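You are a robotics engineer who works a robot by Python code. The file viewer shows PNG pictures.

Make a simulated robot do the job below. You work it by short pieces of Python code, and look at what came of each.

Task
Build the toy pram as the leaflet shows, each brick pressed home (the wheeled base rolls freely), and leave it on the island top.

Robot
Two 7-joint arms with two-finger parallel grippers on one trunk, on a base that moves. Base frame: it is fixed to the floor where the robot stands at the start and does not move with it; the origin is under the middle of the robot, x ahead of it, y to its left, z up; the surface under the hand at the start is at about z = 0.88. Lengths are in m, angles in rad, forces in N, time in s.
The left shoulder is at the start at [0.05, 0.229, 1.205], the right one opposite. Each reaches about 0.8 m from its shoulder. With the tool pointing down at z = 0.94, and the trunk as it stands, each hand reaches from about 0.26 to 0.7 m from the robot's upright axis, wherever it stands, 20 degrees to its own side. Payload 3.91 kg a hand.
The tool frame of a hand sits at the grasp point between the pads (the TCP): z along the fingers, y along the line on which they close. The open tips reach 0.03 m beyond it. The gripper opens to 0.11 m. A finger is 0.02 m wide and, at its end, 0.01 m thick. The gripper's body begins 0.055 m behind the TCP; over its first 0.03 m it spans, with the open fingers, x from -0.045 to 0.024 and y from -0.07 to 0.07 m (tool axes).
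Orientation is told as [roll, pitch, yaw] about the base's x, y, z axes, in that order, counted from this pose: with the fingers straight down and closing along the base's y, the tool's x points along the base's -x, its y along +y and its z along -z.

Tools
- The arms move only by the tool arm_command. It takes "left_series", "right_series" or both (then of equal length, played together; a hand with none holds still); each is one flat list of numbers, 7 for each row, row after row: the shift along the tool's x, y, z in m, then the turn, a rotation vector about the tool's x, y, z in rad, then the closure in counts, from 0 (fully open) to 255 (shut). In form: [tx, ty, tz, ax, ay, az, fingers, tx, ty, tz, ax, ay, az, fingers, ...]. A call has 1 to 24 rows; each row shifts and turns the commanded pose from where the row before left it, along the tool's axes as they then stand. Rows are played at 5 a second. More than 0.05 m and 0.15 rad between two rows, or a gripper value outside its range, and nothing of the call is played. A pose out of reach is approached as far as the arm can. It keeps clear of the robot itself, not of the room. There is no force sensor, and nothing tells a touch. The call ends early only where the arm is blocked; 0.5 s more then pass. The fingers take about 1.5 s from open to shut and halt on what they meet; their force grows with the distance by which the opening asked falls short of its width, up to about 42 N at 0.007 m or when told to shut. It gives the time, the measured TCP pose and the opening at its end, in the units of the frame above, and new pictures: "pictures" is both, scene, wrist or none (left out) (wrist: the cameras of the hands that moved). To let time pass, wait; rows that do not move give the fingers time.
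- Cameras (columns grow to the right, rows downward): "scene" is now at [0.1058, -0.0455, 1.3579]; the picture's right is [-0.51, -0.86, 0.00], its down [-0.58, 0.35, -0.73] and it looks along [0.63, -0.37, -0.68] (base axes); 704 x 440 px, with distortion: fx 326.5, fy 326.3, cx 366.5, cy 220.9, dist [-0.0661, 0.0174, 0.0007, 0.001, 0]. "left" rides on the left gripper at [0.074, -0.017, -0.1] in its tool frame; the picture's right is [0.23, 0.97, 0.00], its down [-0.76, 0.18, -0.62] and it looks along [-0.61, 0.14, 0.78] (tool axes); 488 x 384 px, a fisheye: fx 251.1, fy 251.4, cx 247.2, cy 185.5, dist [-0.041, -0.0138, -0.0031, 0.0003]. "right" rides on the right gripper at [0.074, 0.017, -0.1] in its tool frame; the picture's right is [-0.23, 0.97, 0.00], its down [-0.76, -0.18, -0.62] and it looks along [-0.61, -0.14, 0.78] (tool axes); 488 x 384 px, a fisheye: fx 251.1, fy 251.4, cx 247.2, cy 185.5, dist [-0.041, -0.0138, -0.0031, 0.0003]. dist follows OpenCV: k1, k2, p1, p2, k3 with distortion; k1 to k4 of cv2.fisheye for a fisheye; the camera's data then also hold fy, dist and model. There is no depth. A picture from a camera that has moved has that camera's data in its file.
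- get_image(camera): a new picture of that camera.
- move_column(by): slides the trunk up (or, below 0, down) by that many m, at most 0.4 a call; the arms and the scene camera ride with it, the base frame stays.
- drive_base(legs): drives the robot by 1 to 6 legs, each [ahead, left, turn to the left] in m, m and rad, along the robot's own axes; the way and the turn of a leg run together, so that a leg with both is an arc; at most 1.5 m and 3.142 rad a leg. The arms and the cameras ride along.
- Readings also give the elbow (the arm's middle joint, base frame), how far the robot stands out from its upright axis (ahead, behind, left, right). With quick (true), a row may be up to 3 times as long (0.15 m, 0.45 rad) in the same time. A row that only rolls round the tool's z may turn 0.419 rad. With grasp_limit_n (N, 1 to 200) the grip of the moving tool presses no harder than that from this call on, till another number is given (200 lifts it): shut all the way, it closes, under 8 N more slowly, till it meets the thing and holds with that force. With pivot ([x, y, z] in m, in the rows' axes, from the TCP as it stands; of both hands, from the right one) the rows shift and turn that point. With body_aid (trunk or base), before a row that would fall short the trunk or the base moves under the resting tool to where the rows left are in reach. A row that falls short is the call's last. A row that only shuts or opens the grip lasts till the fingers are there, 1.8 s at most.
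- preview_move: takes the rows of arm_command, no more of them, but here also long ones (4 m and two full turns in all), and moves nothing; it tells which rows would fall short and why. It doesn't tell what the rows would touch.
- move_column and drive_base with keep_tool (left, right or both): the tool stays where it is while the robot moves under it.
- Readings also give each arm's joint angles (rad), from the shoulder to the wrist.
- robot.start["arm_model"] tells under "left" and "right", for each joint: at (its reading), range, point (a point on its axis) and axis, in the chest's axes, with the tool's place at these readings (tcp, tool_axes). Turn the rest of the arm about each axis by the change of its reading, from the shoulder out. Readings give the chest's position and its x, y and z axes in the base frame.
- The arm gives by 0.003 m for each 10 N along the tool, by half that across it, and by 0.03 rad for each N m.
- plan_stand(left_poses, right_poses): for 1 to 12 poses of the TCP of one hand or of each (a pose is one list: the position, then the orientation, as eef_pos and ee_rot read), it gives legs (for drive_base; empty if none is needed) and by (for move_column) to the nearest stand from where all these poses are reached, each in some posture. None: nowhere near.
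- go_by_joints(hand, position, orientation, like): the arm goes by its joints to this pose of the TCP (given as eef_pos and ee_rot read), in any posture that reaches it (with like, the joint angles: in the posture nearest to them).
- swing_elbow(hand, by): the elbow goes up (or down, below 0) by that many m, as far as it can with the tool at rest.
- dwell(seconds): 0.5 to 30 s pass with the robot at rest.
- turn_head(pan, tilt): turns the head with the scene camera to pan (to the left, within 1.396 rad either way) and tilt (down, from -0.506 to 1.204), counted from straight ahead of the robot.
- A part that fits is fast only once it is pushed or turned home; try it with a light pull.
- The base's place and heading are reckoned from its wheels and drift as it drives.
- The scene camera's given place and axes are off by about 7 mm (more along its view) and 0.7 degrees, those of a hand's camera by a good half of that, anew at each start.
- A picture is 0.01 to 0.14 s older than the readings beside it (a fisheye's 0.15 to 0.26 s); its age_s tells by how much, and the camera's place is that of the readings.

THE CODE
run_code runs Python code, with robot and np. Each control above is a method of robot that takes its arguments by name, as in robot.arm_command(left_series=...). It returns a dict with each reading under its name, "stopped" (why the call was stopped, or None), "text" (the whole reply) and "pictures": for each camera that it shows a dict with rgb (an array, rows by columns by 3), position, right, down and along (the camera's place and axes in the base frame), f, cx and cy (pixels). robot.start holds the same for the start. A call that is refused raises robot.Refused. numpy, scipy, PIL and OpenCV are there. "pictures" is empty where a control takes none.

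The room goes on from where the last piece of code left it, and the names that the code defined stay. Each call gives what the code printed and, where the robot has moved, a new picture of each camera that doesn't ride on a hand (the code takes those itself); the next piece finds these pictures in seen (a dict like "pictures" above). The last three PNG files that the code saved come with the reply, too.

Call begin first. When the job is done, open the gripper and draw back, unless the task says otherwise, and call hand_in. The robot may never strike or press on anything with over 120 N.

Request:
begin()

```text
The code runs in /workdir/runs/start0.
time: 0.0
left_eef_pos: [0.4163, -0.0313, 1.0742]
left_ee_rot: [0.0, 0.001, 0.0]
left_opening: 0.11
left_joint angles: [1.461, 0.131, -1.255, 1.606, 1.468, -1.874, 1.443]
left_elbow: [0.3577, 0.2516, 1.1772]
right_eef_pos: [0.3856, -0.3349, 1.1366]
right_ee_rot: [-0.001, 0.001, -0.002]
right_opening: 0.1099
right_joint angles: [-0.403, 2.094, 0.55, 1.965, -1.094, 1.468, -2.525]
right_elbow: [0.1288, -0.4922, 1.3513]
trunk travel left (down, up): [-0.425, 0.078]
robot x, y, heading: [-0.0023, -0.0004, 0.0]
stands out: [0.46, 0.295, 0.31, 0.566]
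chest position: [0.0, 0.0013, 1.205]
chest axes: [[1.0, 0.0, 0.0], [0.0, 1.0, 0.0], [0.0, 0.0, 1.0]]
head pan, tilt: [-0.536, 0.747]
at 0 s; pictures: scene
```

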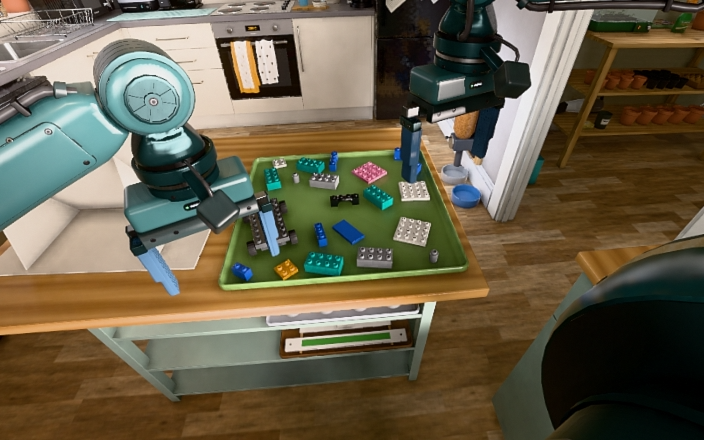

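```python
import numpy as np, cv2, json
from PIL import Image
print({k:(v if k not in('pictures','arm_model') else '...') for k,v in robot.start.items()})
print(robot.start['arm_model'])
def save(p,name,scale=1):
    im=Image.fromarray(p['rgb'])
    if scale!=1: im=im.resize((int(im.width*scale),int(im.height*scale)),Image.LANCZOS)
    im.save(name)
r=robot.get_image(camera='left'); print(r['text']); pl=r['pictures']['left']; save(pl,'l.png',2)
print({k:v for k,v in pl.items() if k!='rgb'})
r=robot.get_image(camera='right'); pr=r['pictures']['right']; save(pr,'r.png',2)
r=robot.get_image(camera='scene'); ps=r['pictures']['scene']; save(ps,'s.png',2)
print({k:v for k,v in ps.items() if k!='rgb'})
```

```text
{'stopped': None, 'text': 'time: 0.0\nleft_eef_pos: [0.4163, -0.0313, 1.0742]\nleft_ee_rot: [0.0, 0.001, 0.0]\nleft_opening: 0.11\nleft_joint angles: [1.461, 0.131, -1.255, 1.606, 1.468, -1.874, 1.443]\nleft_elbow: [0.3577, 0.2516, 1.1772]\nright_eef_pos: [0.3856, -0.3349, 1.1366]\nright_ee_rot: [-0.001, 0.001, -0.002]\nright_opening: 0.1099\nright_joint angles: [-0.403, 2.094, 0.55, 1.965, -1.094, 1.468, -2.525]\nright_elbow: [0.1288, -0.4922, 1.3513]\ntrunk travel left (down, up): [-0.425, 0.078]\nrobot x, y, heading: [-0.0023, -0.0004, 0.0]\nstands out: [0.46, 0.295, 0.31, 0.566]\nchest position: [0.0, 0.0013, 1.205]\nchest axes: [[1.0, 0.0, 0.0], [0.0, 1.0, 0.0], [0.0, 0.0, 1.0]]\nhead pan, tilt: [-0.536, 0.747]', 'time': 0.0, 'left_eef_pos': [0.4163, -0.0313, 1.0742], 'left_ee_rot': [0.0, 0.001, 0.0], 'left_opening': 0.11, 'left_joint angles': [1.461, 0.131, -1.255, 1.606, 1.468, -1.874, 1.443], 'left_elbow': [0.3577, 0.2516, 1.1772], 'right_eef_pos': [0.3856, -0.3349, 1.1366], 'right_ee_rot': [-0.001, 0.001, -0.002], 'right_opening': 0.1099, 'right_joint angles':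 [-0.403, 2.094, 0.55, 1.965, -1.094, 1.468, -2.525], 'right_elbow': [0.1288, -0.4922, 1.3513], 'trunk travel left (down, up)': [-0.425, 0.078], 'robot x, y, heading': [-0.0023, -0.0004, 0.0], 'stands out': [0.46, 0.295, 0.31, 0.566], 'chest position': [0.0, 0.0013, 1.205], 'chest axes': [[1.0, 0.0, 0.0], [0.0, 1.0, 0.0], [0.0, 0.0, 1.0]], 'head pan, tilt': [-0.536, 0.747], 'pictures': '...', 'arm_model': '...'}
{'left': {'at': [1.46049, 0.1316, -1.25472, 1.60605, 1.46695, -1.87483, 1.44251], 'range': [[-1.15192, 2.96706], [-0.40143, 2.56563], [-2.56563, 2.56563], [0.03491, 2.51327], [-2.86234, 2.86234], [-2.00713, 2.00713], [-3.00197, 3.00197]], 'point': [[0.05, 0.1646, 0.0], [0.05, 0.229, 0.0], [0.1416, 0.2412, -0.0102], [0.3586, 0.2508, -0.0279], [0.3903, 0.162, -0.0012], [0.4154, -0.0311, 0.0597], [0.4154, -0.0311, 0.0047]], 'axis': [[0.0, -1.0, 0.0], [0.1101, 0.0, 0.9939], [-0.9853, -0.1312, 0.1091], [-0.0641, -0.3081, -0.9492], [-0.1233, 0.9463, -0.2988], [-0.9916, -0.1293, -0.0002], [-0.0001, -0.0005, 1.0]], 'slides': [False, False, False, False, False, False, False], 'tcp': [0.4154, -0.031, -0.1303], 'tool_axes': [[-1.0, -0.0015, -0.0001], [-0.0015, 1.0, 0.0005], [0.0001, 0.0005, -1.0]]}, 'right': {'at': [-0.40387, 2.09527, 0.55013, 1.96489, -1.09467, 1.46835, -2.52514], 'range': [[-1.15192, 2.96706], [-0.40143, 2.56563], [-2.56563, 2.56563], [0.03491, 2.51327], [-2.86234, 2.86234], [-2.00713, 2.00713], [-3.00197, 3.00197]], 'point': [[0.05, -0.1646, 0.0], [0.05, -0.229, 0.0], [0.0683, -0.3095, 0.0428], [0.1302, -0.4921, 0.1444], [0.2193, -0.451, 0.1437], [0.385, -0.3338, 0.1229], [0.385, -0.3338, 0.0679]], 'axis': [[0.0, -1.0, 0.0], [-0.9195, 0.0, 0.393], [0.1968, -0.8656, 0.4604], [-0.1908, 0.4268, 0.884], [0.8124, 0.5741, -0.1019], [-0.5772, 0.8166, -0.0005],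 [0.0005, -0.0002, -1.0]], 'slides': [False, False, False, False, False, False, False], 'tcp': [0.3851, -0.3339, -0.0671], 'tool_axes': [[-1.0, 0.0011, -0.0005], [0.0011, 1.0, -0.0002], [0.0005, -0.0002, -1.0]]}}
taken
{'position': array([ 0.3431, -0.0488,  1.1748]), 'right': array([-2.281e-01,  9.736e-01,  1.000e-04]), 'down': array([0.7604, 0.1781, 0.6247]), 'along': array([ 0.6082,  0.1425, -0.7809]), 'f': 251.1, 'cx': 247.2, 'cy': 185.5, 'fy': 251.4, 'dist': array([-0.041 , -0.0138, -0.0031,  0.0003]), 'model': 'fisheye', 'age_s': 0.187}
{'position': array([ 0.1058, -0.0455,  1.3579]), 'right': array([-0.5111, -0.8595,  0.    ]), 'down': array([-0.5841,  0.3473, -0.7336]), 'along': array([ 0.6305, -0.3749, -0.6796]), 'f': 326.5, 'cx': 366.5, 'cy': 220.9, 'fy': 326.3, 'dist': array([-0.0661,  0.0174,  0.0007,  0.001 ,  0.    ]), 'model': 'radial', 'age_s': 0.018}
at 0 s; pictures: l.png, r.png, s.png
```

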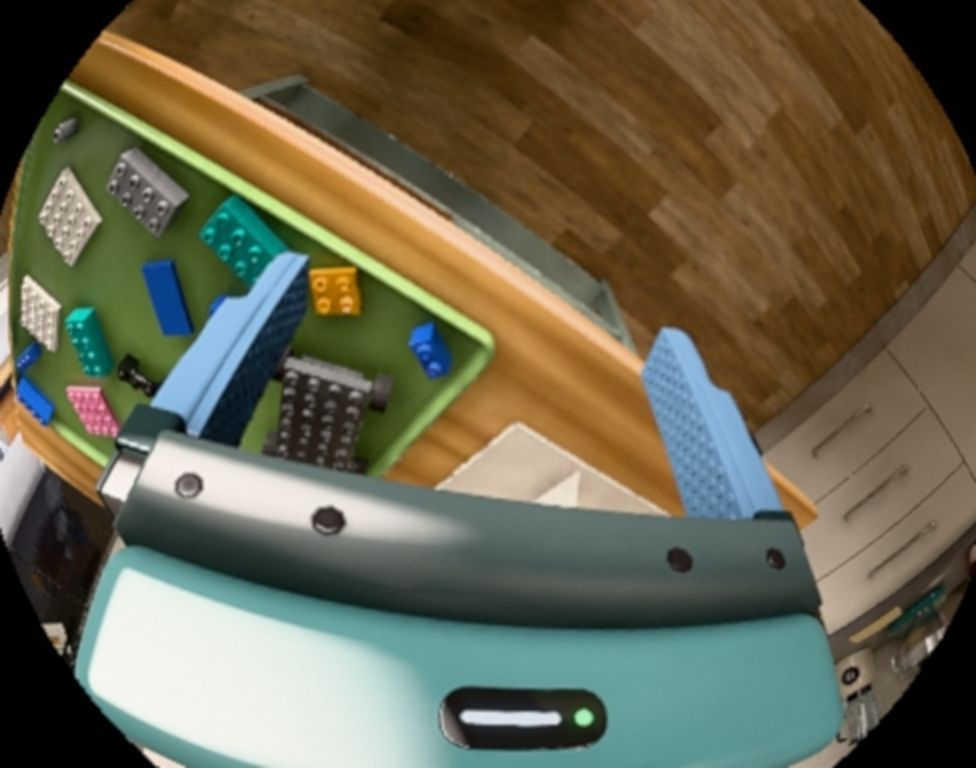

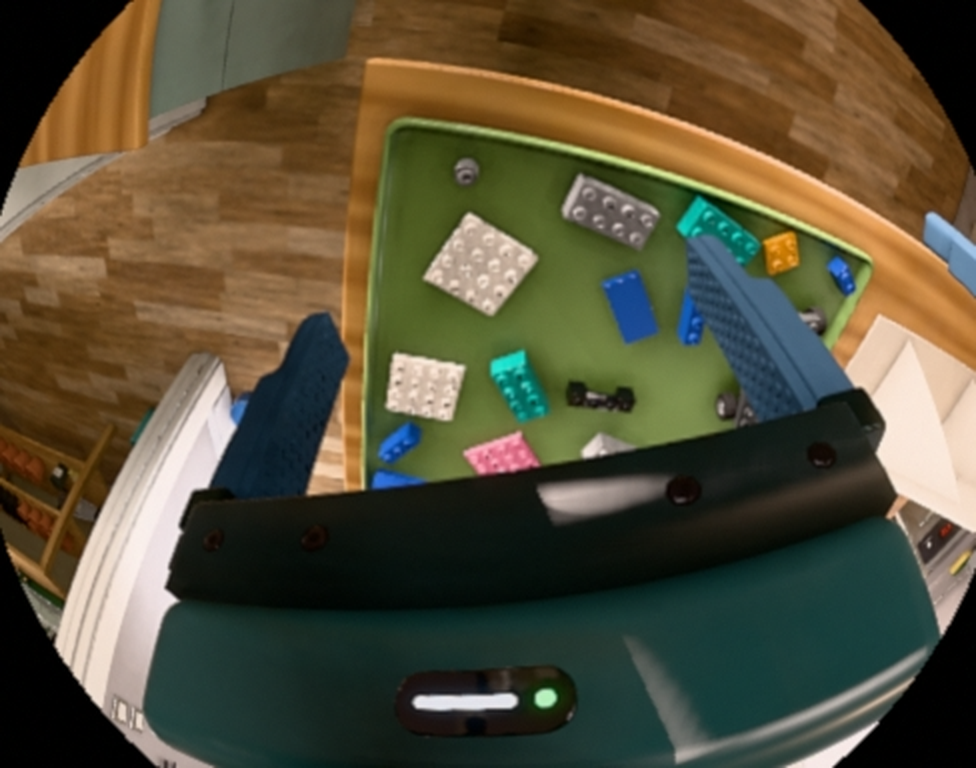

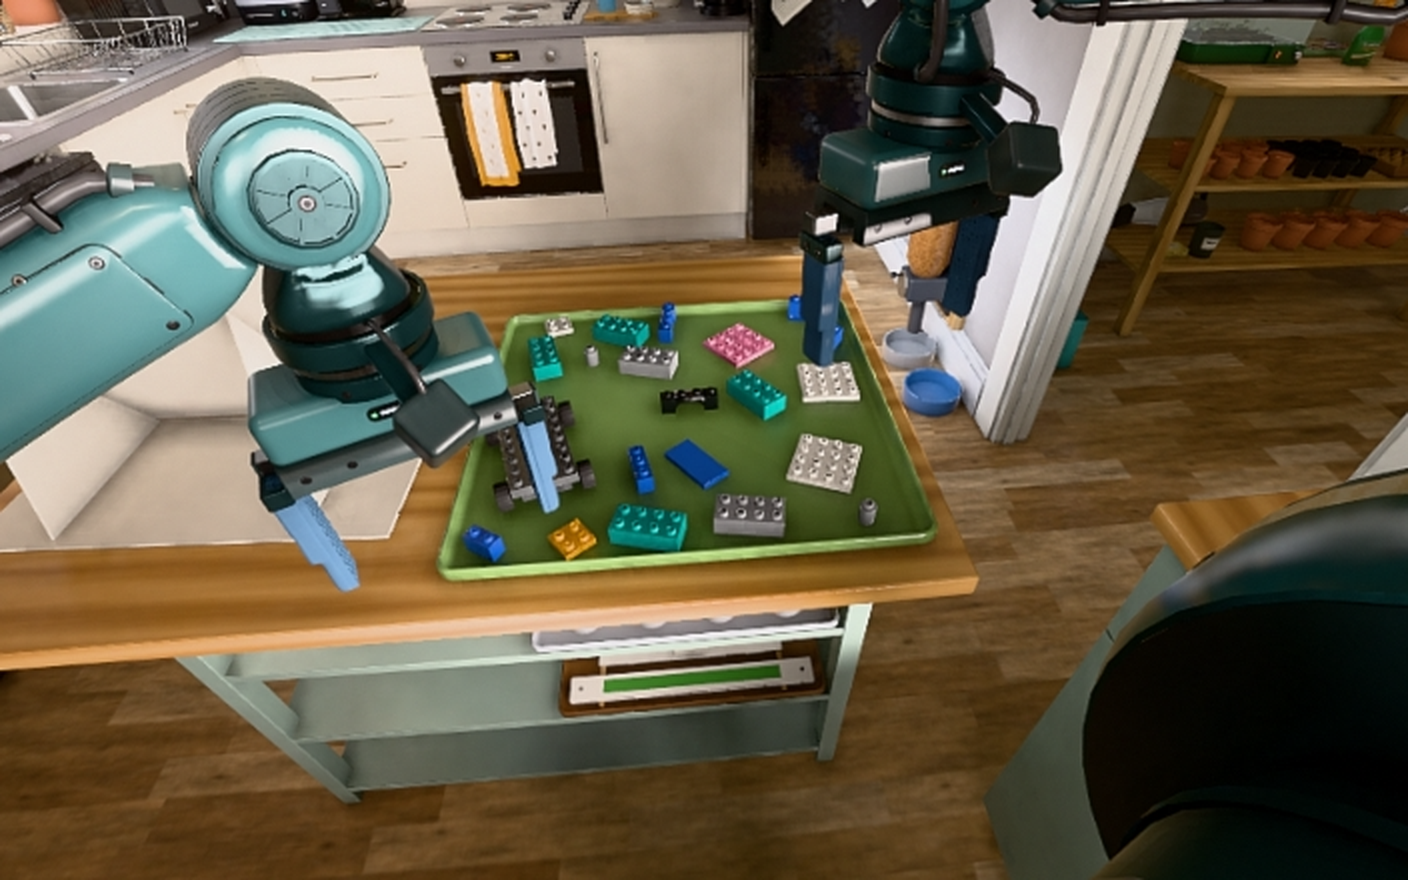

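```python
from scipy.spatial.transform import Rotation as Rot
R0=np.diag([-1.,1.,-1.])
def rpy2R(rpy): return Rot.from_euler('xyz',rpy).as_matrix()@R0
def R2rpy(R): return Rot.from_matrix(R@R0.T).as_euler('xyz')
ST=dict(robot.start)
def upd(r):
    for k,v in r.items():
        if k not in('pictures','text'): ST[k]=v
    return r
def pose(h): return np.array(ST[h+'_eef_pos']), rpy2R(ST[h+'_ee_rot'])
def ray(p,uv):
    uv=np.array(uv,float).reshape(-1,1,2)
    K=np.array([[p['f'],0,p['cx']],[0,p['fy'],p['cy']],[0,0,1.]])
    if p['model']=='fisheye': n=cv2.fisheye.undistortPoints(uv,K,np.array(p['dist']).reshape(4,1))
    else: n=cv2.undistortPoints(uv,K,np.array(p['dist']))
    n=n.reshape(-1,2)
    d=n[:,:1]*p['right']+n[:,1:]*p['down']+p['along']
    return d/np.linalg.norm(d,axis=1,keepdims=True)
def hit(p,uv,z):
    d=ray(p,uv); t=(z-p['position'][2])/d[:,2]
    return p['position']+d*t[:,None]
def proj(p,X):
    X=np.array(X,float).reshape(-1,3)-p['position']
    C=np.stack([X@p['right'],X@p['down'],X@p['along']],1)
    if p['model']=='fisheye':
        rr=np.hypot(C[:,0],C[:,1])+1e-12; th=np.arctan2(rr,C[:,2]); k=p['dist']
        td=th*(1+k[0]*th**2+k[1]*th**4+k[2]*th**6+k[3]*th**8)
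        return np.stack([p['cx']+p['f']*td*C[:,0]/rr,p['cy']+p['fy']*td*C[:,1]/rr],1)
    K=np.array([[p['f'],0,p['cx']],[0,p['fy'],p['cy']],[0,0,1.]])
    return cv2.projectPoints(C,np.zeros(3),np.zeros(3),K,np.array(p['dist']))[0].reshape(-1,2)
print(hit(ps,[[489,294],[0,335],[219,289],[468,270],[256,158],[420,150],[195,270],[0,274],[423,128]],0.88))
r=upd(robot.turn_head(pan=0.1,tilt=0.65)); save(r['pictures']['scene'],'s.png',2)
```

```text
[[ 0.27783002 -0.39710832  0.88      ]
 [ 0.62074492  0.34848741  0.88      ]
 [ 0.53015096  0.00813126  0.88      ]
 [ 0.33675521 -0.40285723  0.88      ]
 [ 0.92462213 -0.17769332  0.88      ]
 [ 0.72591089 -0.59039641  0.88      ]
 [ 0.59754791  0.03846644  0.88      ]
 [ 0.78292949  0.37811486  0.88      ]
 [ 0.82805334 -0.68140262  0.88      ]]
at 1 s; pictures: scene, s.png
```

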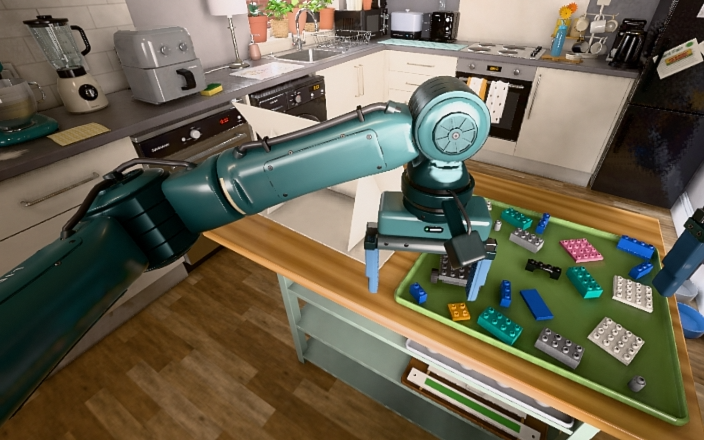

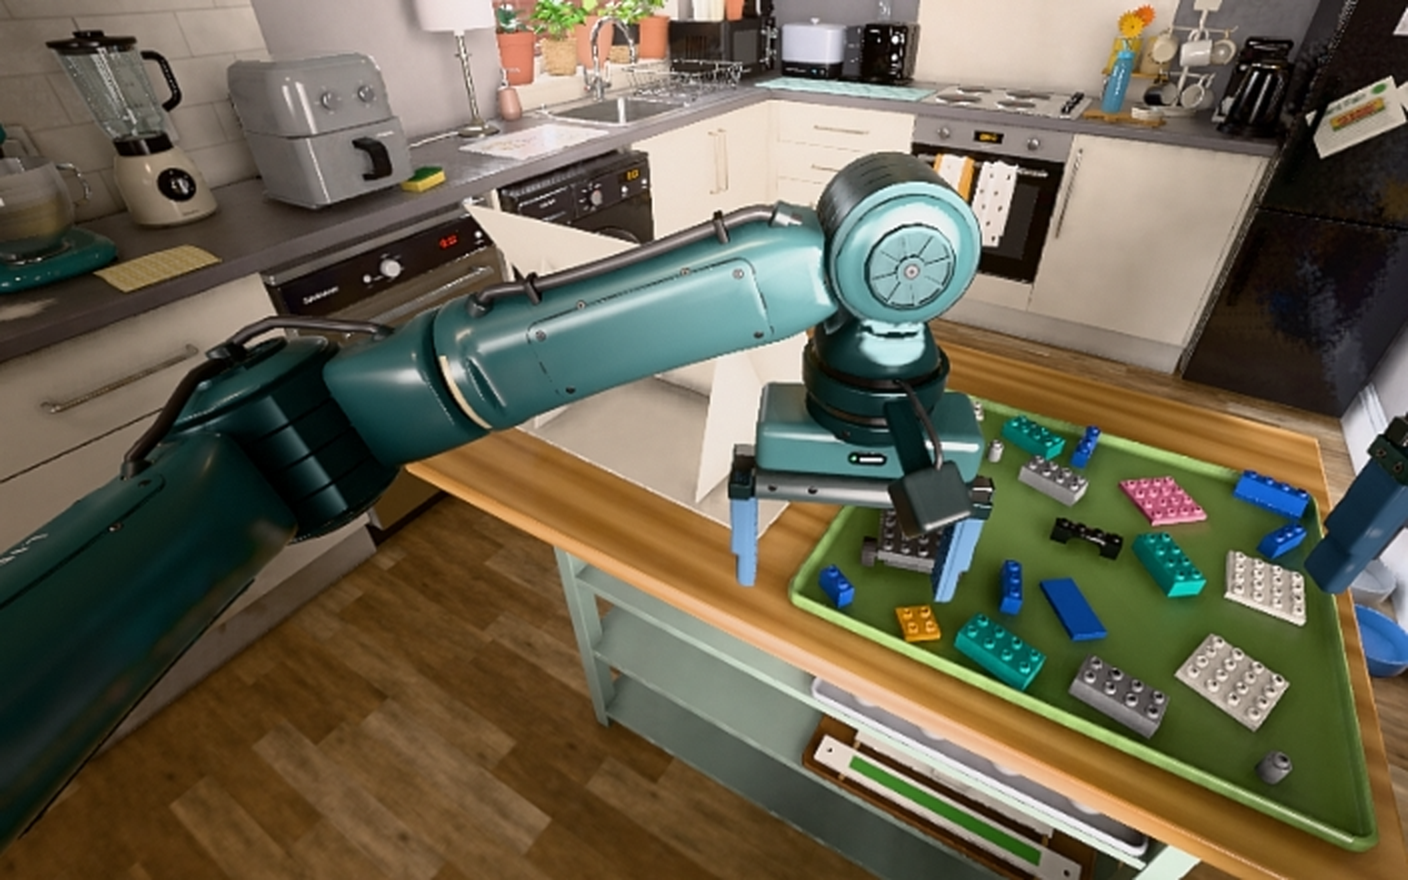

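```python
GR={'left':0,'right':0}
def rows_to(p0,Ra,p1,Rb,g,step=0.04,astep=0.12,n=None):
    dp=np.array(p1)-p0; rv=Rot.from_matrix(Ra.T@Rb).as_rotvec()
    if n is None: n=max(1,int(np.ceil(max(np.linalg.norm(dp)/step,np.linalg.norm(rv)/astep))))
    rows=[];R=Ra.copy()
    for i in range(n):
        rows.append(list(R.T@dp/n)+list(rv/n)+[g]); R=R@Rot.from_rotvec(rv/n).as_matrix()
    return rows
def play(h,rows,**kw):
    r=None
    for i in range(0,len(rows),24):
        r=upd(robot.arm_command(**{h+'_series':[float(x) for row in rows[i:i+24] for x in row]},**kw))
        if r['stopped']: print('STOPPED',r['stopped']); break
    return r
def move(h,p1=None,R=None,g=None,step=0.04,astep=0.12,**kw):
    p0,Ra=pose(h)
    if p1 is None: p1=p0
    if R is None: R=Ra
    R=np.array(R,float)
    if R.shape==(3,): R=rpy2R(R)
    if g is not None: GR[h]=g
    return play(h,rows_to(p0,Ra,p1,R,GR[h],step,astep),**kw)
def prev(h,p1,R):
    p0,Ra=pose(h); R=np.array(R,float)
    if R.shape==(3,): R=rpy2R(R)
    rows=rows_to(p0,Ra,p1,R,GR[h],0.1,0.3)
    return robot.preview_move(**{h+'_series':[float(x) for row in rows for x in row]})['text']
print(prev('left',[0.28,0.28,1.05],[0,0,0.5]))
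r=move('left',[0.28,0.28,1.05],[0,0,0.5]); print(r['text'])
r=upd(robot.turn_head(pan=0.1,tilt=0.6)); save(r['pictures']['scene'],'s.png',2); ps1=r['pictures']['scene']
r=upd(robot.turn_head(pan=1.2,tilt=0.6)); save(r['pictures']['scene'],'s2.png',2); ps2=r['pictures']['scene']
r=upd(robot.turn_head(pan=-1.3,tilt=0.6)); save(r['pictures']['scene'],'s3.png',2); ps3=r['pictures']['scene']
```

```text
every row is in reach
time: 3.9
left_eef_pos: [0.2781, 0.2817, 1.0524]
left_ee_rot: [0.001, 0.0, 0.501]
left_opening: 0.11
left_joint angles: [1.424, 1.415, -1.271, 2.478, 1.679, -1.686, 1.567]
left_elbow: [0.1159, 0.533, 1.2055]
right_eef_pos: [0.3856, -0.335, 1.1365]
right_ee_rot: [-0.001, 0.001, -0.002]
right_opening: 0.1099
right_joint angles: [-0.41, 2.093, 0.545, 1.97, -1.103, 1.457, -2.522]
right_elbow: [0.1329, -0.4923, 1.3546]
left joints allow a turn about the tool's z of: [4.538, -1.396]
trunk travel left (down, up): [-0.425, 0.078]
robot x, y, heading: [-0.0023, -0.0004, 0.0]
stands out: [0.433, 0.295, 0.594, 0.566]
chest position: [0.0003, -0.001, 1.2098]
chest axes: [[1.0, 0.0, -0.0001], [0.0, 1.0, 0.0], [0.0001, 0.0, 1.0]]
head pan, tilt: [0.098, 0.649]
at 9 s; pictures: scene, s.png, s2.png, s3.png
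```

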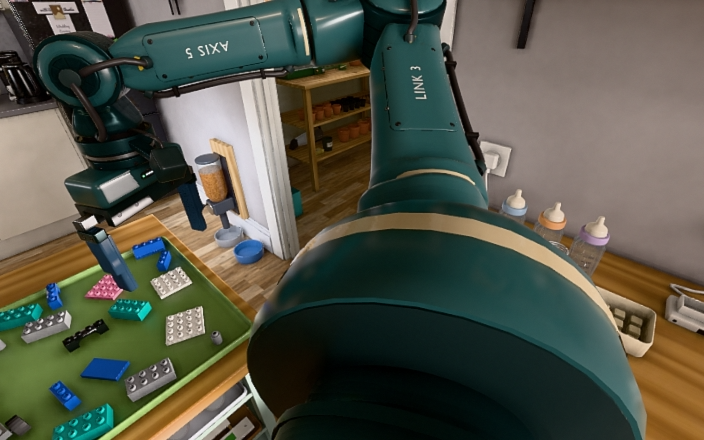

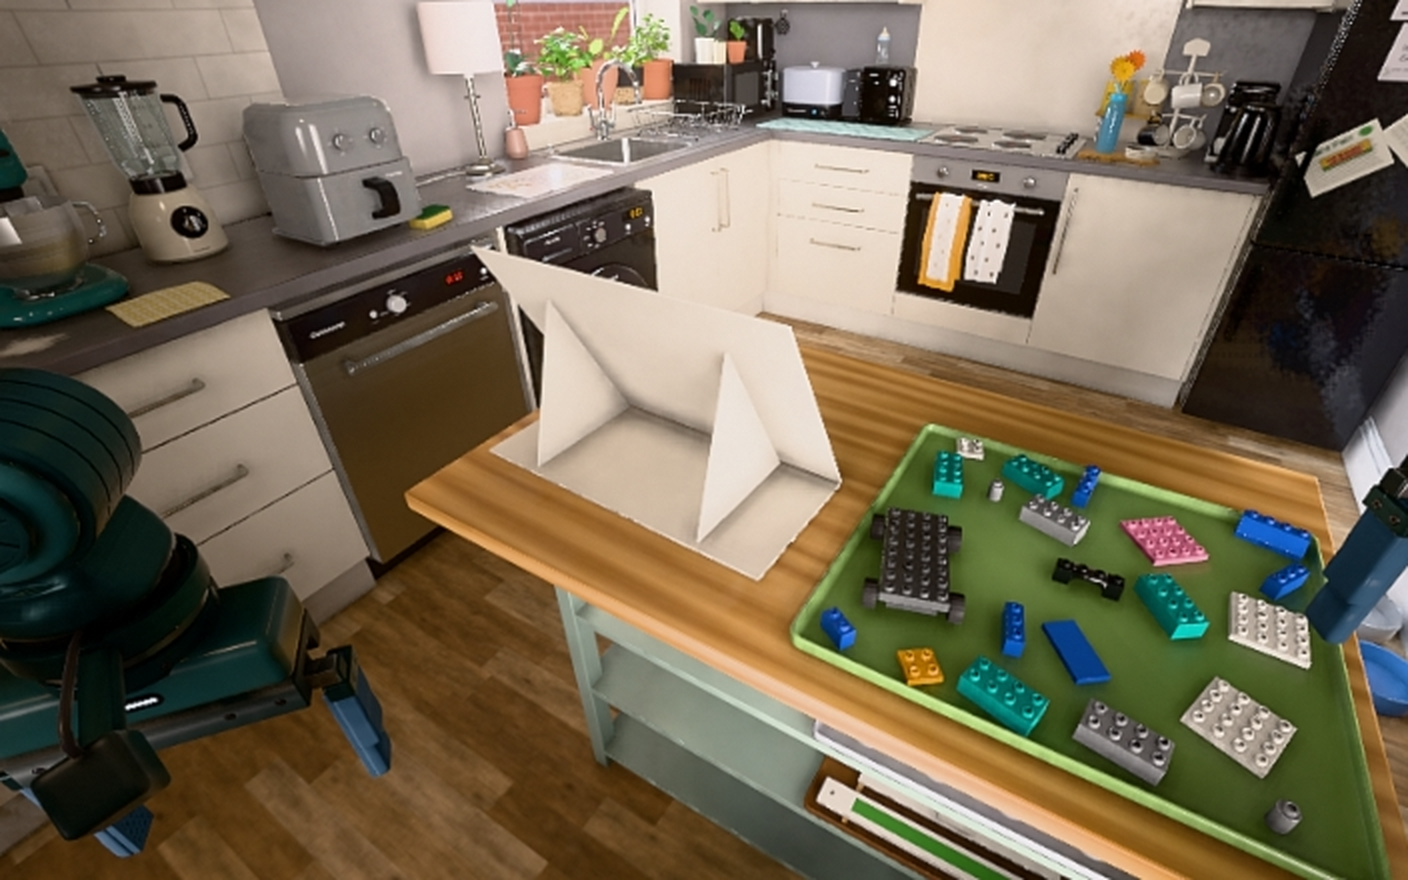

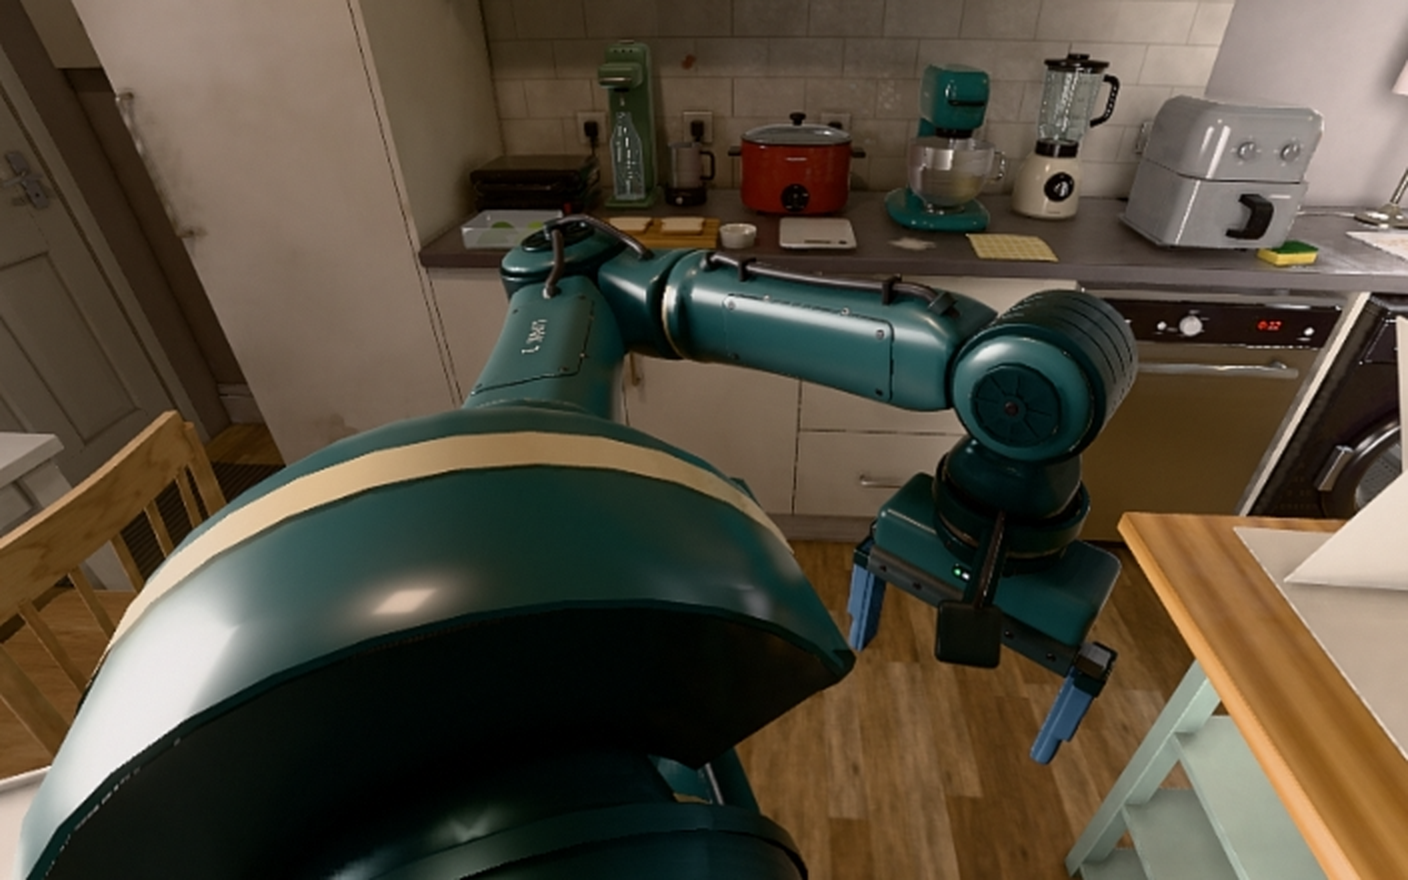

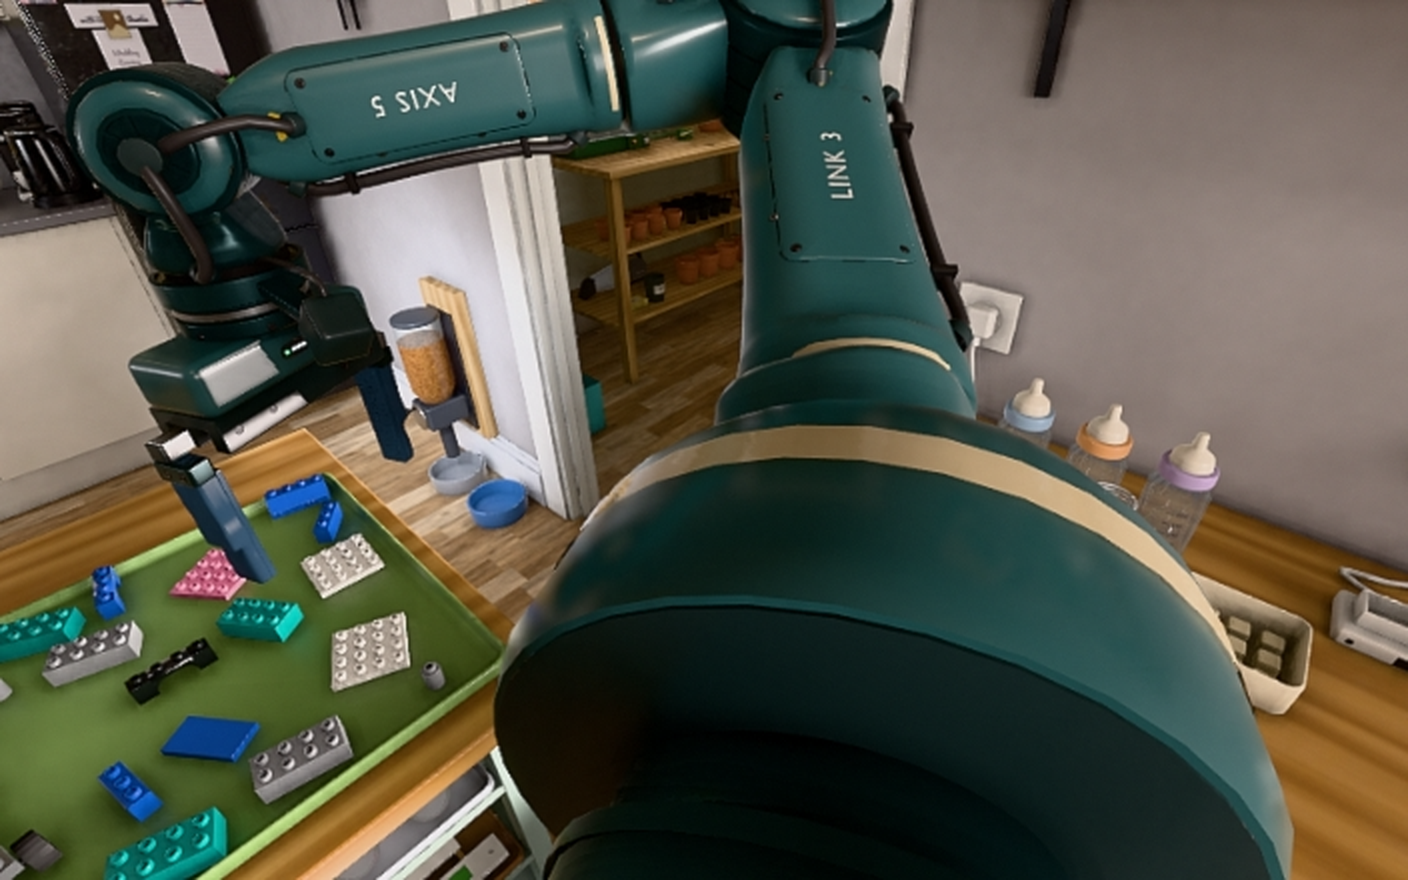

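```python
np.set_printoptions(precision=4,suppress=True)
th0=np.radians(-24.7)
def isl(X):
    X=np.array(X).reshape(-1,3); c,s=np.cos(th0),np.sin(th0)
    return np.stack([c*X[:,0]+s*X[:,1],-s*X[:,0]+c*X[:,1],X[:,2]],1)
H=lambda p,pts,z:isl(hit(p,np.array(pts)/2,z))
print('island',H(ps1,[[407,492],[1316,476],[810,342],[1220,870]],0.88)); print(H(ps,[[978,578],[846,256]],0.88))
print('stand',H(ps1,[[490,451],[759,579],[841,485]],0.88))
for z in (1.05,1.1,1.15): print('top',H(ps1,[[472,247],[791,326]],z))
print('left counter top',H(ps1,[[0,375],[270,295],[640,160],[770,130]],0.9))
print('left counter floor',H(ps1,[[375,580],[765,312],[1175,405],[1340,450]],0))
print('l2',H(ps2,[[420,258],[1340,278]],0.9),H(ps2,[[800,540],[1100,540]],0))
print('chair',H(ps2,[[175,412],[0,545]],0.9),H(ps2,[[60,435]],0.75))
print('right',H(ps,[[1155,508],[1290,490]],0.88),H(ps,[[1000,442],[935,415],[880,350],[985,800]],0))
print('right2',H(ps3,[[1220,510],[1400,565]],0.88))
```

```text
island [[ 0.4359  0.7166  0.88  ]
 [ 1.0486 -0.2655  0.88  ]
 [ 1.0638  0.4667  0.88  ]
 [ 0.4461 -0.1385  0.88  ]]
[[ 0.4285 -0.2486  0.88  ]
 [ 1.037  -0.273   0.88  ]]
stand [[0.5501 0.6943 0.88  ]
 [0.5302 0.277  0.88  ]
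 [0.7185 0.265  0.88  ]]
top [[0.7847 0.9459 1.05  ]
 [0.7647 0.3654 1.05  ]]
top [[0.681  0.8101 1.1   ]
 [0.6641 0.3186 1.1   ]]
top [[0.5773 0.6743 1.15  ]
 [0.5635 0.2719 1.15  ]]
left counter top [[0.2672 1.5465 0.9   ]
 [0.6862 1.4879 0.9   ]
 [2.0933 1.6172 0.9   ]
 [2.9219 1.5215 0.9   ]]
left counter floor [[ 0.703   1.6131  0.    ]
 [ 2.9676  1.5442  0.    ]
 [ 3.0107 -0.3779  0.    ]
 [ 2.9699 -0.9535  0.    ]]
l2 [[-0.7736  1.4938  0.9   ]
 [ 1.2737  1.518   0.9   ]] [[0.1374 1.5912 0.    ]
 [1.0705 1.6398 0.    ]]
chair [[-0.8333  0.8285  0.9   ]
 [-0.8173  0.5515  0.9   ]] [[-1.2643  0.9681  0.75  ]]
right [[ 0.4881 -0.4577  0.88  ]
 [ 0.4949 -0.617   0.88  ]] [[ 1.4854 -0.9713  0.    ]
 [ 1.6309 -0.8116  0.    ]
 [ 2.0042 -0.7328  0.    ]
 [ 0.4971 -0.5319  0.    ]]
right2 [[ 0.0163 -0.879   0.88  ]
 [-0.1579 -0.9029  0.88  ]]
at 9 s; pictures: none, as the robot has not moved
```

```python
r=move('right',[0.27,-0.28,1.10],[0,0,-0.3]); print(r['stands out'])
r=move('left',[0.25,0.28,1.10],[0,0,0.5]); print(r['stands out'])
upd(robot.turn_head(pan=0.0,tilt=0.8))
r=upd(robot.drive_base(legs=[[0,0,-0.431],[0,0.25,0]])); print(r['text']); save(r['pictures']['scene'],'s.png',2); ps4=r['pictures']['scene']
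```

```text
[0.327, 0.295, 0.594, 0.586]
[0.316, 0.295, 0.596, 0.586]
time: 17.1
left_eef_pos: [0.4547, 0.3689, 1.0843]
left_ee_rot: [0.003, 0.001, 0.077]
left_opening: 0.11
left_joint angles: [1.497, 1.431, -1.19, 2.512, 1.815, -1.761, 1.602]
left_elbow: [0.4254, 0.662, 1.2122]
right_eef_pos: [0.2297, -0.1418, 1.1022]
right_ee_rot: [-0.001, -0.001, -0.722]
right_opening: 0.1099
right_joint angles: [-0.159, 1.939, 0.417, 2.475, -1.159, 1.433, -1.862]
right_elbow: [-0.0329, -0.2831, 1.3242]
trunk travel left (down, up): [-0.43, 0.073]
robot x, y, heading: [0.1007, 0.2212, -0.423]
stands out: [0.316, 0.295, 0.595, 0.586]
chest position: [0.102, 0.2211, 1.2093]
chest axes: [[0.9108, -0.4128, 0.0], [0.4128, 0.9108, 0.0004], [-0.0002, -0.0004, 1.0]]
head pan, tilt: [-0.002, 0.798]
at 17 s; pictures: scene, s.png
```

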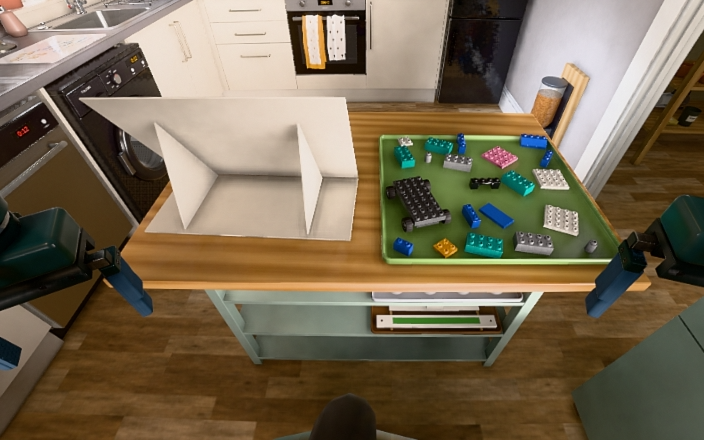

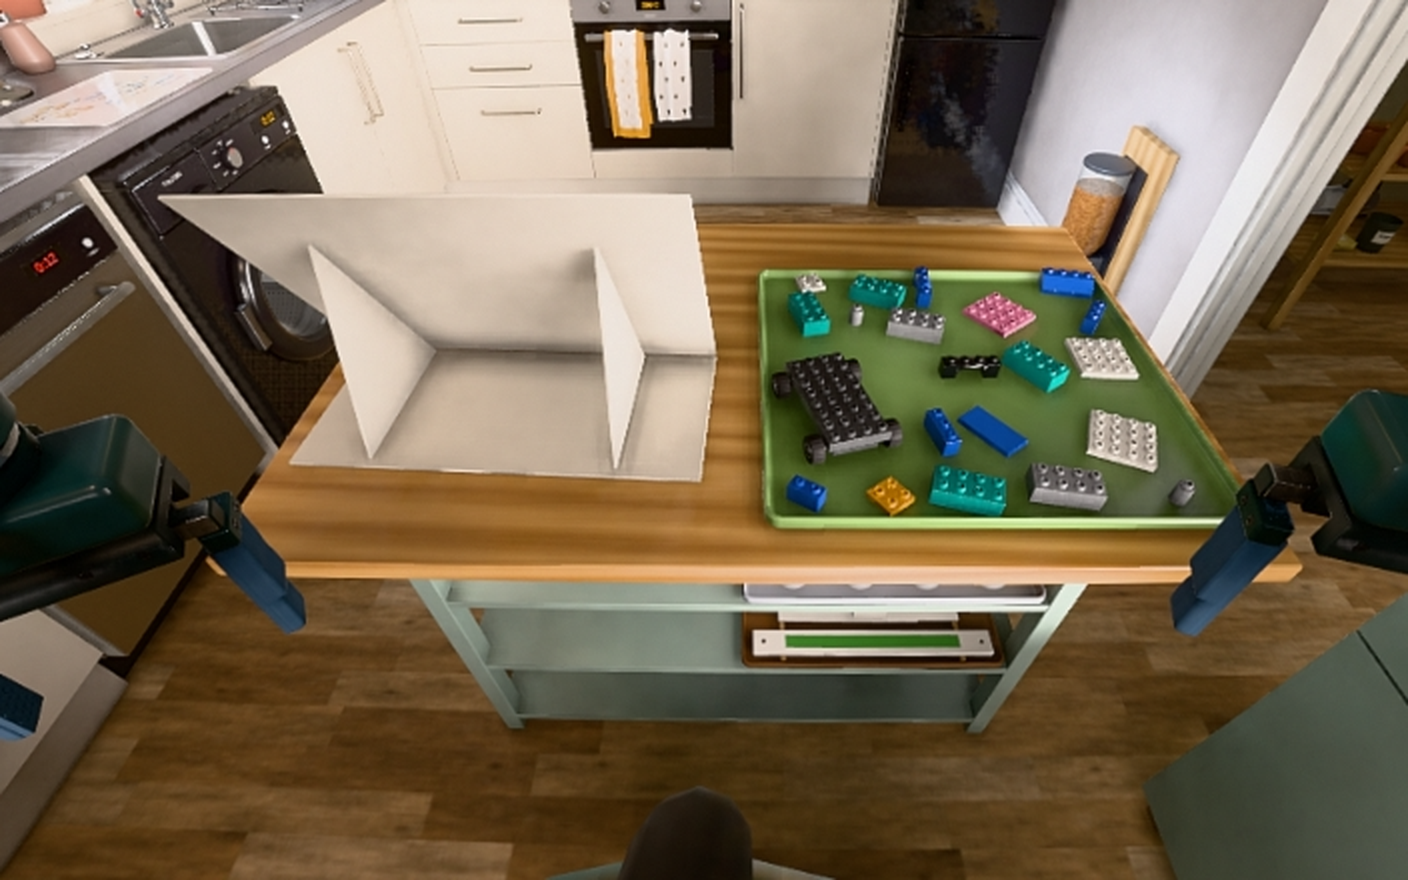

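```python
print('legs',H(ps4,[[517,730],[977,735]],0))
print('edge',H(ps4,[[207,563],[1300,567],[1063,227],[700,225]],0.88))
print('stand',H(ps4,[[290,464],[701,481],[716,356]],0.88))
print('tray',H(ps4,[[765,522],[760,271],[1095,270],[1225,520]],0.895))
def tri(obs):
    A=np.zeros((3,3));b=np.zeros(3)
    for p,uv in obs:
        d=ray(p,uv)[0];M=np.eye(3)-np.outer(d,d);A+=M;b+=M@p['position']
    return np.linalg.solve(A,b)
print(isl(tri([(ps1,[472/2,247/2]),(ps4,[159/2,197/2])])),isl(tri([(ps1,[791/2,326/2]),(ps4,[691/2,194/2])])))
print('robot front',H(ps4,[[690,788]],0.3),H(ps4,[[550,878],[860,878]],0.25))
def W(u,v,z):
    c,s=np.cos(th0),np.sin(th0); return np.array([c*u-s*v,s*u+c*v,z])
print(isl([*ST['robot x, y, heading'][:2],0]))
for u in (0.6,0.7,0.8):
  print(robot.plan_stand(left_poses=[list(W(u,0.47,1.2))+[0,0,th0+np.pi]])['text'])
```

```text
legs [[ 0.6083  0.6922  0.    ]
 [ 0.6019 -0.2523  0.    ]]
edge [[ 0.4273  0.7185  0.88  ]
 [ 0.4269 -0.26    0.88  ]
 [ 1.0502 -0.2647  0.88  ]
 [ 1.0444  0.2992  0.88  ]]
stand [[0.5477 0.6985 0.88  ]
 [0.5277 0.2772 0.88  ]
 [0.7215 0.2671 0.88  ]]
tray [[ 0.467   0.2177  0.895 ]
 [ 0.8858  0.2118  0.895 ]
 [ 0.8983 -0.2492  0.895 ]
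 [ 0.4684 -0.203   0.895 ]]
[[0.6099 0.7168 1.135 ]] [[0.5751 0.2772 1.1451]]
robot front [[0.4161 0.3113 0.3   ]] [[0.3027 0.5139 0.25  ]
 [0.3063 0.0608 0.25  ]]
[[-0.0009  0.243   0.    ]]
legs: [[0.15, 0.0, 0.0]]
by: 0.0
legs: [[0.225, 0.0, 0.0]]
by: 0.0
legs: [[0.3, 0.0, 0.0]]
by: 0.0
at 17 s; pictures: scene
```

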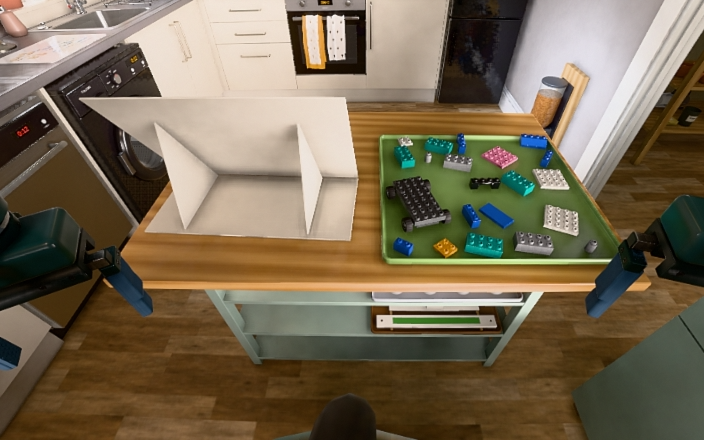

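```python
r=upd(robot.move_column(by=0.07)); print(r['left_eef_pos'],r['right_eef_pos'])
r=move('left',W(0.36,0.47,1.25),[0,0,th0]); print(r['left_eef_pos'],r['left_joint angles'])
r=move('left',None,[0,0,th0-1.5]); r=move('left',None,[0,0,th0-np.pi+0.0]); print(r['text'])
r=upd(robot.drive_base(legs=[[0.16,0,0]])); print(r['text'])
```

```text
[0.4562, 0.3706, 1.153] [0.2307, -0.1399, 1.1708]
[0.5238, 0.277, 1.2494] [1.836, 0.974, -1.321, 2.047, 1.939, -1.906, 1.152]
time: 26.4
left_eef_pos: [0.5237, 0.2765, 1.2496]
left_ee_rot: [-0.002, 0.002, 2.709]
left_opening: 0.11
left_joint angles: [1.868, 0.974, -1.367, 2.054, 1.939, -1.883, -1.991]
left_elbow: [0.5062, 0.563, 1.3393]
right_eef_pos: [0.2306, -0.1399, 1.1711]
right_ee_rot: [-0.001, -0.001, -0.722]
right_opening: 0.1099
right_joint angles: [-0.162, 1.939, 0.41, 2.478, -1.166, 1.426, -1.861]
right_elbow: [-0.031, -0.2838, 1.3967]
left joints allow a turn about the tool's z of: [1.047, -5.061]
trunk travel left (down, up): [-0.5, 0.003]
robot x, y, heading: [0.1008, 0.2214, -0.423]
stands out: [0.463, 0.295, 0.539, 0.586]
chest position: [0.1011, 0.2229, 1.2811]
chest axes: [[0.9108, -0.4128, 0.0], [0.4128, 0.9108, 0.0], [0.0, 0.0, 1.0]]
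head pan, tilt: [-0.002, 0.798]
time: 28.3
left_eef_pos: [0.6635, 0.2121, 1.2497]
left_ee_rot: [-0.005, 0.002, 2.714]
left_opening: 0.11
left_joint angles: [1.868, 0.976, -1.367, 2.056, 1.939, -1.883, -1.988]
left_elbow: [0.6456, 0.4955, 1.344]
right_eef_pos: [0.3717, -0.2044, 1.1713]
right_ee_rot: [-0.001, -0.003, -0.722]
right_opening: 0.1099
right_joint angles: [-0.162, 1.939, 0.41, 2.478, -1.166, 1.426, -1.861]
right_elbow: [0.1094, -0.347, 1.3964]
trunk travel left (down, up): [-0.502, 0.001]
robot x, y, heading: [0.2445, 0.1592, -0.426]
stands out: [0.462, 0.295, 0.539, 0.586]
chest position: [0.2427, 0.1599, 1.2818]
chest axes: [[0.911, -0.4124, 0.0005], [0.4124, 0.911, 0.0], [-0.0004, 0.0002, 1.0]]
head pan, tilt: [-0.002, 0.798]
at 28 s; pictures: scene
```

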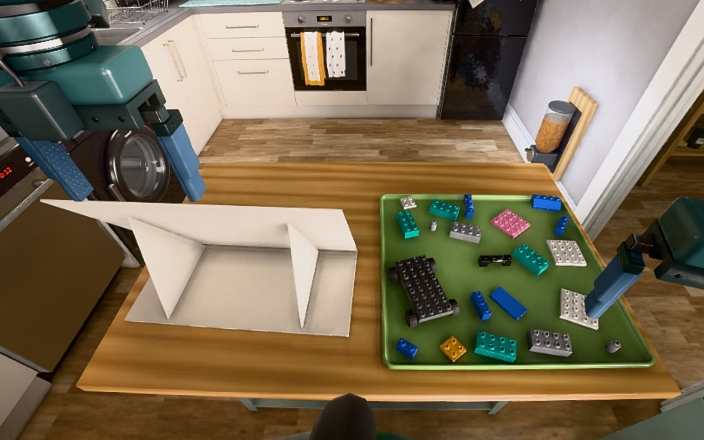

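```python
for u in (0.7,0.74,0.78): print(u,prev('left',W(u,0.49,1.21),[0,0,th0-np.pi]))
r=move('left',W(0.73,0.49,1.23),[0,0,th0-np.pi]); print(r['text'])
def pic(c,name=None,scale=2):
    r=upd(robot.get_image(camera=c)); p=r['pictures'][c]
    if name: save(p,name,scale)
    return p
p=pic('left','l.png')
```

```text
0.7 every row is in reach
0.74 every row is in reach
0.78 every row is in reach
time: 29.9
left_eef_pos: [0.8667, 0.141, 1.2308]
left_ee_rot: [-0.001, 0.001, 2.714]
left_opening: 0.11
left_joint angles: [1.799, 0.548, -1.518, 1.073, 1.662, -1.815, -2.604]
left_elbow: [0.6883, 0.3666, 1.3472]
right_eef_pos: [0.371, -0.2051, 1.1702]
right_ee_rot: [-0.001, -0.001, -0.722]
right_opening: 0.1099
right_joint angles: [-0.164, 1.939, 0.408, 2.48, -1.171, 1.424, -1.861]
right_elbow: [0.1095, -0.347, 1.3981]
left joints allow a turn about the tool's z of: [0.349, -5.585]
trunk travel left (down, up): [-0.502, 0.001]
robot x, y, heading: [0.2448, 0.159, -0.426]
stands out: [0.678, 0.295, 0.436, 0.586]
chest position: [0.2436, 0.1584, 1.2831]
chest axes: [[0.911, -0.4123, 0.0], [0.4123, 0.911, 0.0002], [0.0, -0.0002, 1.0]]
head pan, tilt: [-0.002, 0.798]
at 30 s; pictures: scene, l.png
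```

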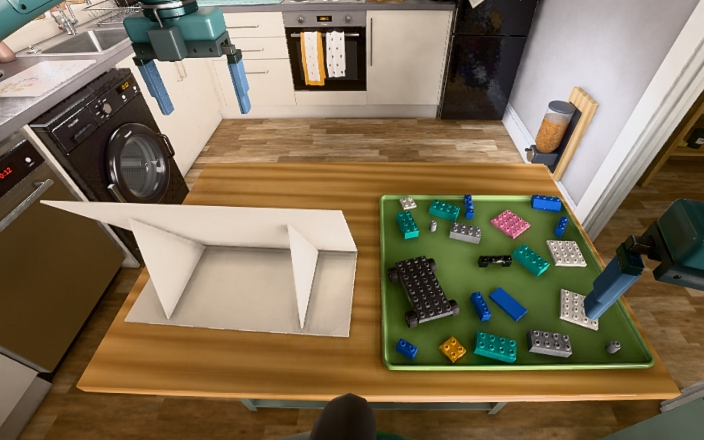

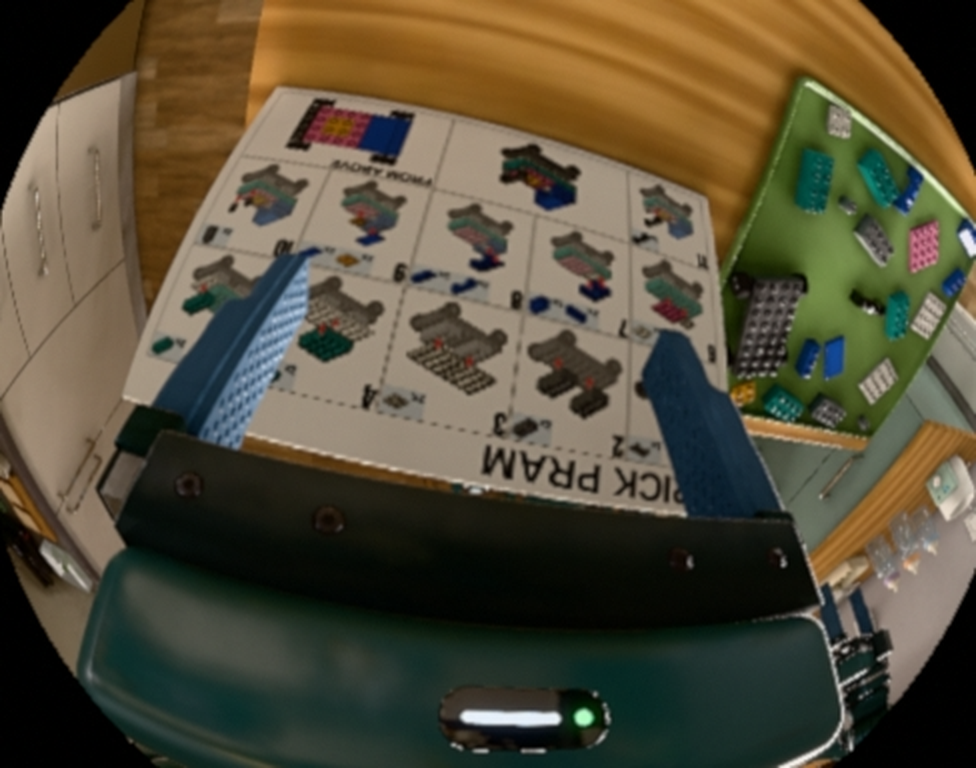

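```python
LB0=W(0.7215,0.267,0.882); ex=W(0.0474,0.9989,0); eb=W(-0.9989,0.0474,0); ez=np.array([0,0,1.])
ey=-(0.5*eb+0.866*ez); LO=LB0-0.297*ey; LN=np.cross(ey,ex); print(isl(LN))
def rect(p,x0,x1,y0,y1,res=0.0003,O=None,a=None,b=None):
    O=LO if O is None else O; a=ex if a is None else a; b=ey if b is None else b
    xs=np.arange(x0,x1,res); ys=np.arange(y0,y1,res); X,Y=np.meshgrid(xs,ys)
    P=O+X.reshape(-1,1)*a+Y.reshape(-1,1)*b
    uv=proj(p,P).astype(np.float32)
    return cv2.remap(p['rgb'],uv[:,0].reshape(X.shape),uv[:,1].reshape(X.shape),cv2.INTER_CUBIC)
def gain(im,g=1.4): return np.clip(im.astype(float)*g,0,255).astype(np.uint8)
pA=p
Image.fromarray(gain(rect(p,-0.02,0.44,-0.02,0.32,0.00035))).save('a.png')
r=move('left',W(0.76,0.49,1.13),[0,0,th0-np.pi]); print(r['left_elbow'],r['left_eef_pos'])
pB=pic('left','l.png'); Image.fromarray(gain(rect(pB,-0.02,0.44,-0.02,0.32,0.00035))).save('b.png')
```

```text
[[ 0.865 -0.041  0.5  ]]
[0.6919, 0.3433, 1.2976] [0.8973, 0.1281, 1.1286]
at 31 s; pictures: scene, a.png, l.png, b.png
```

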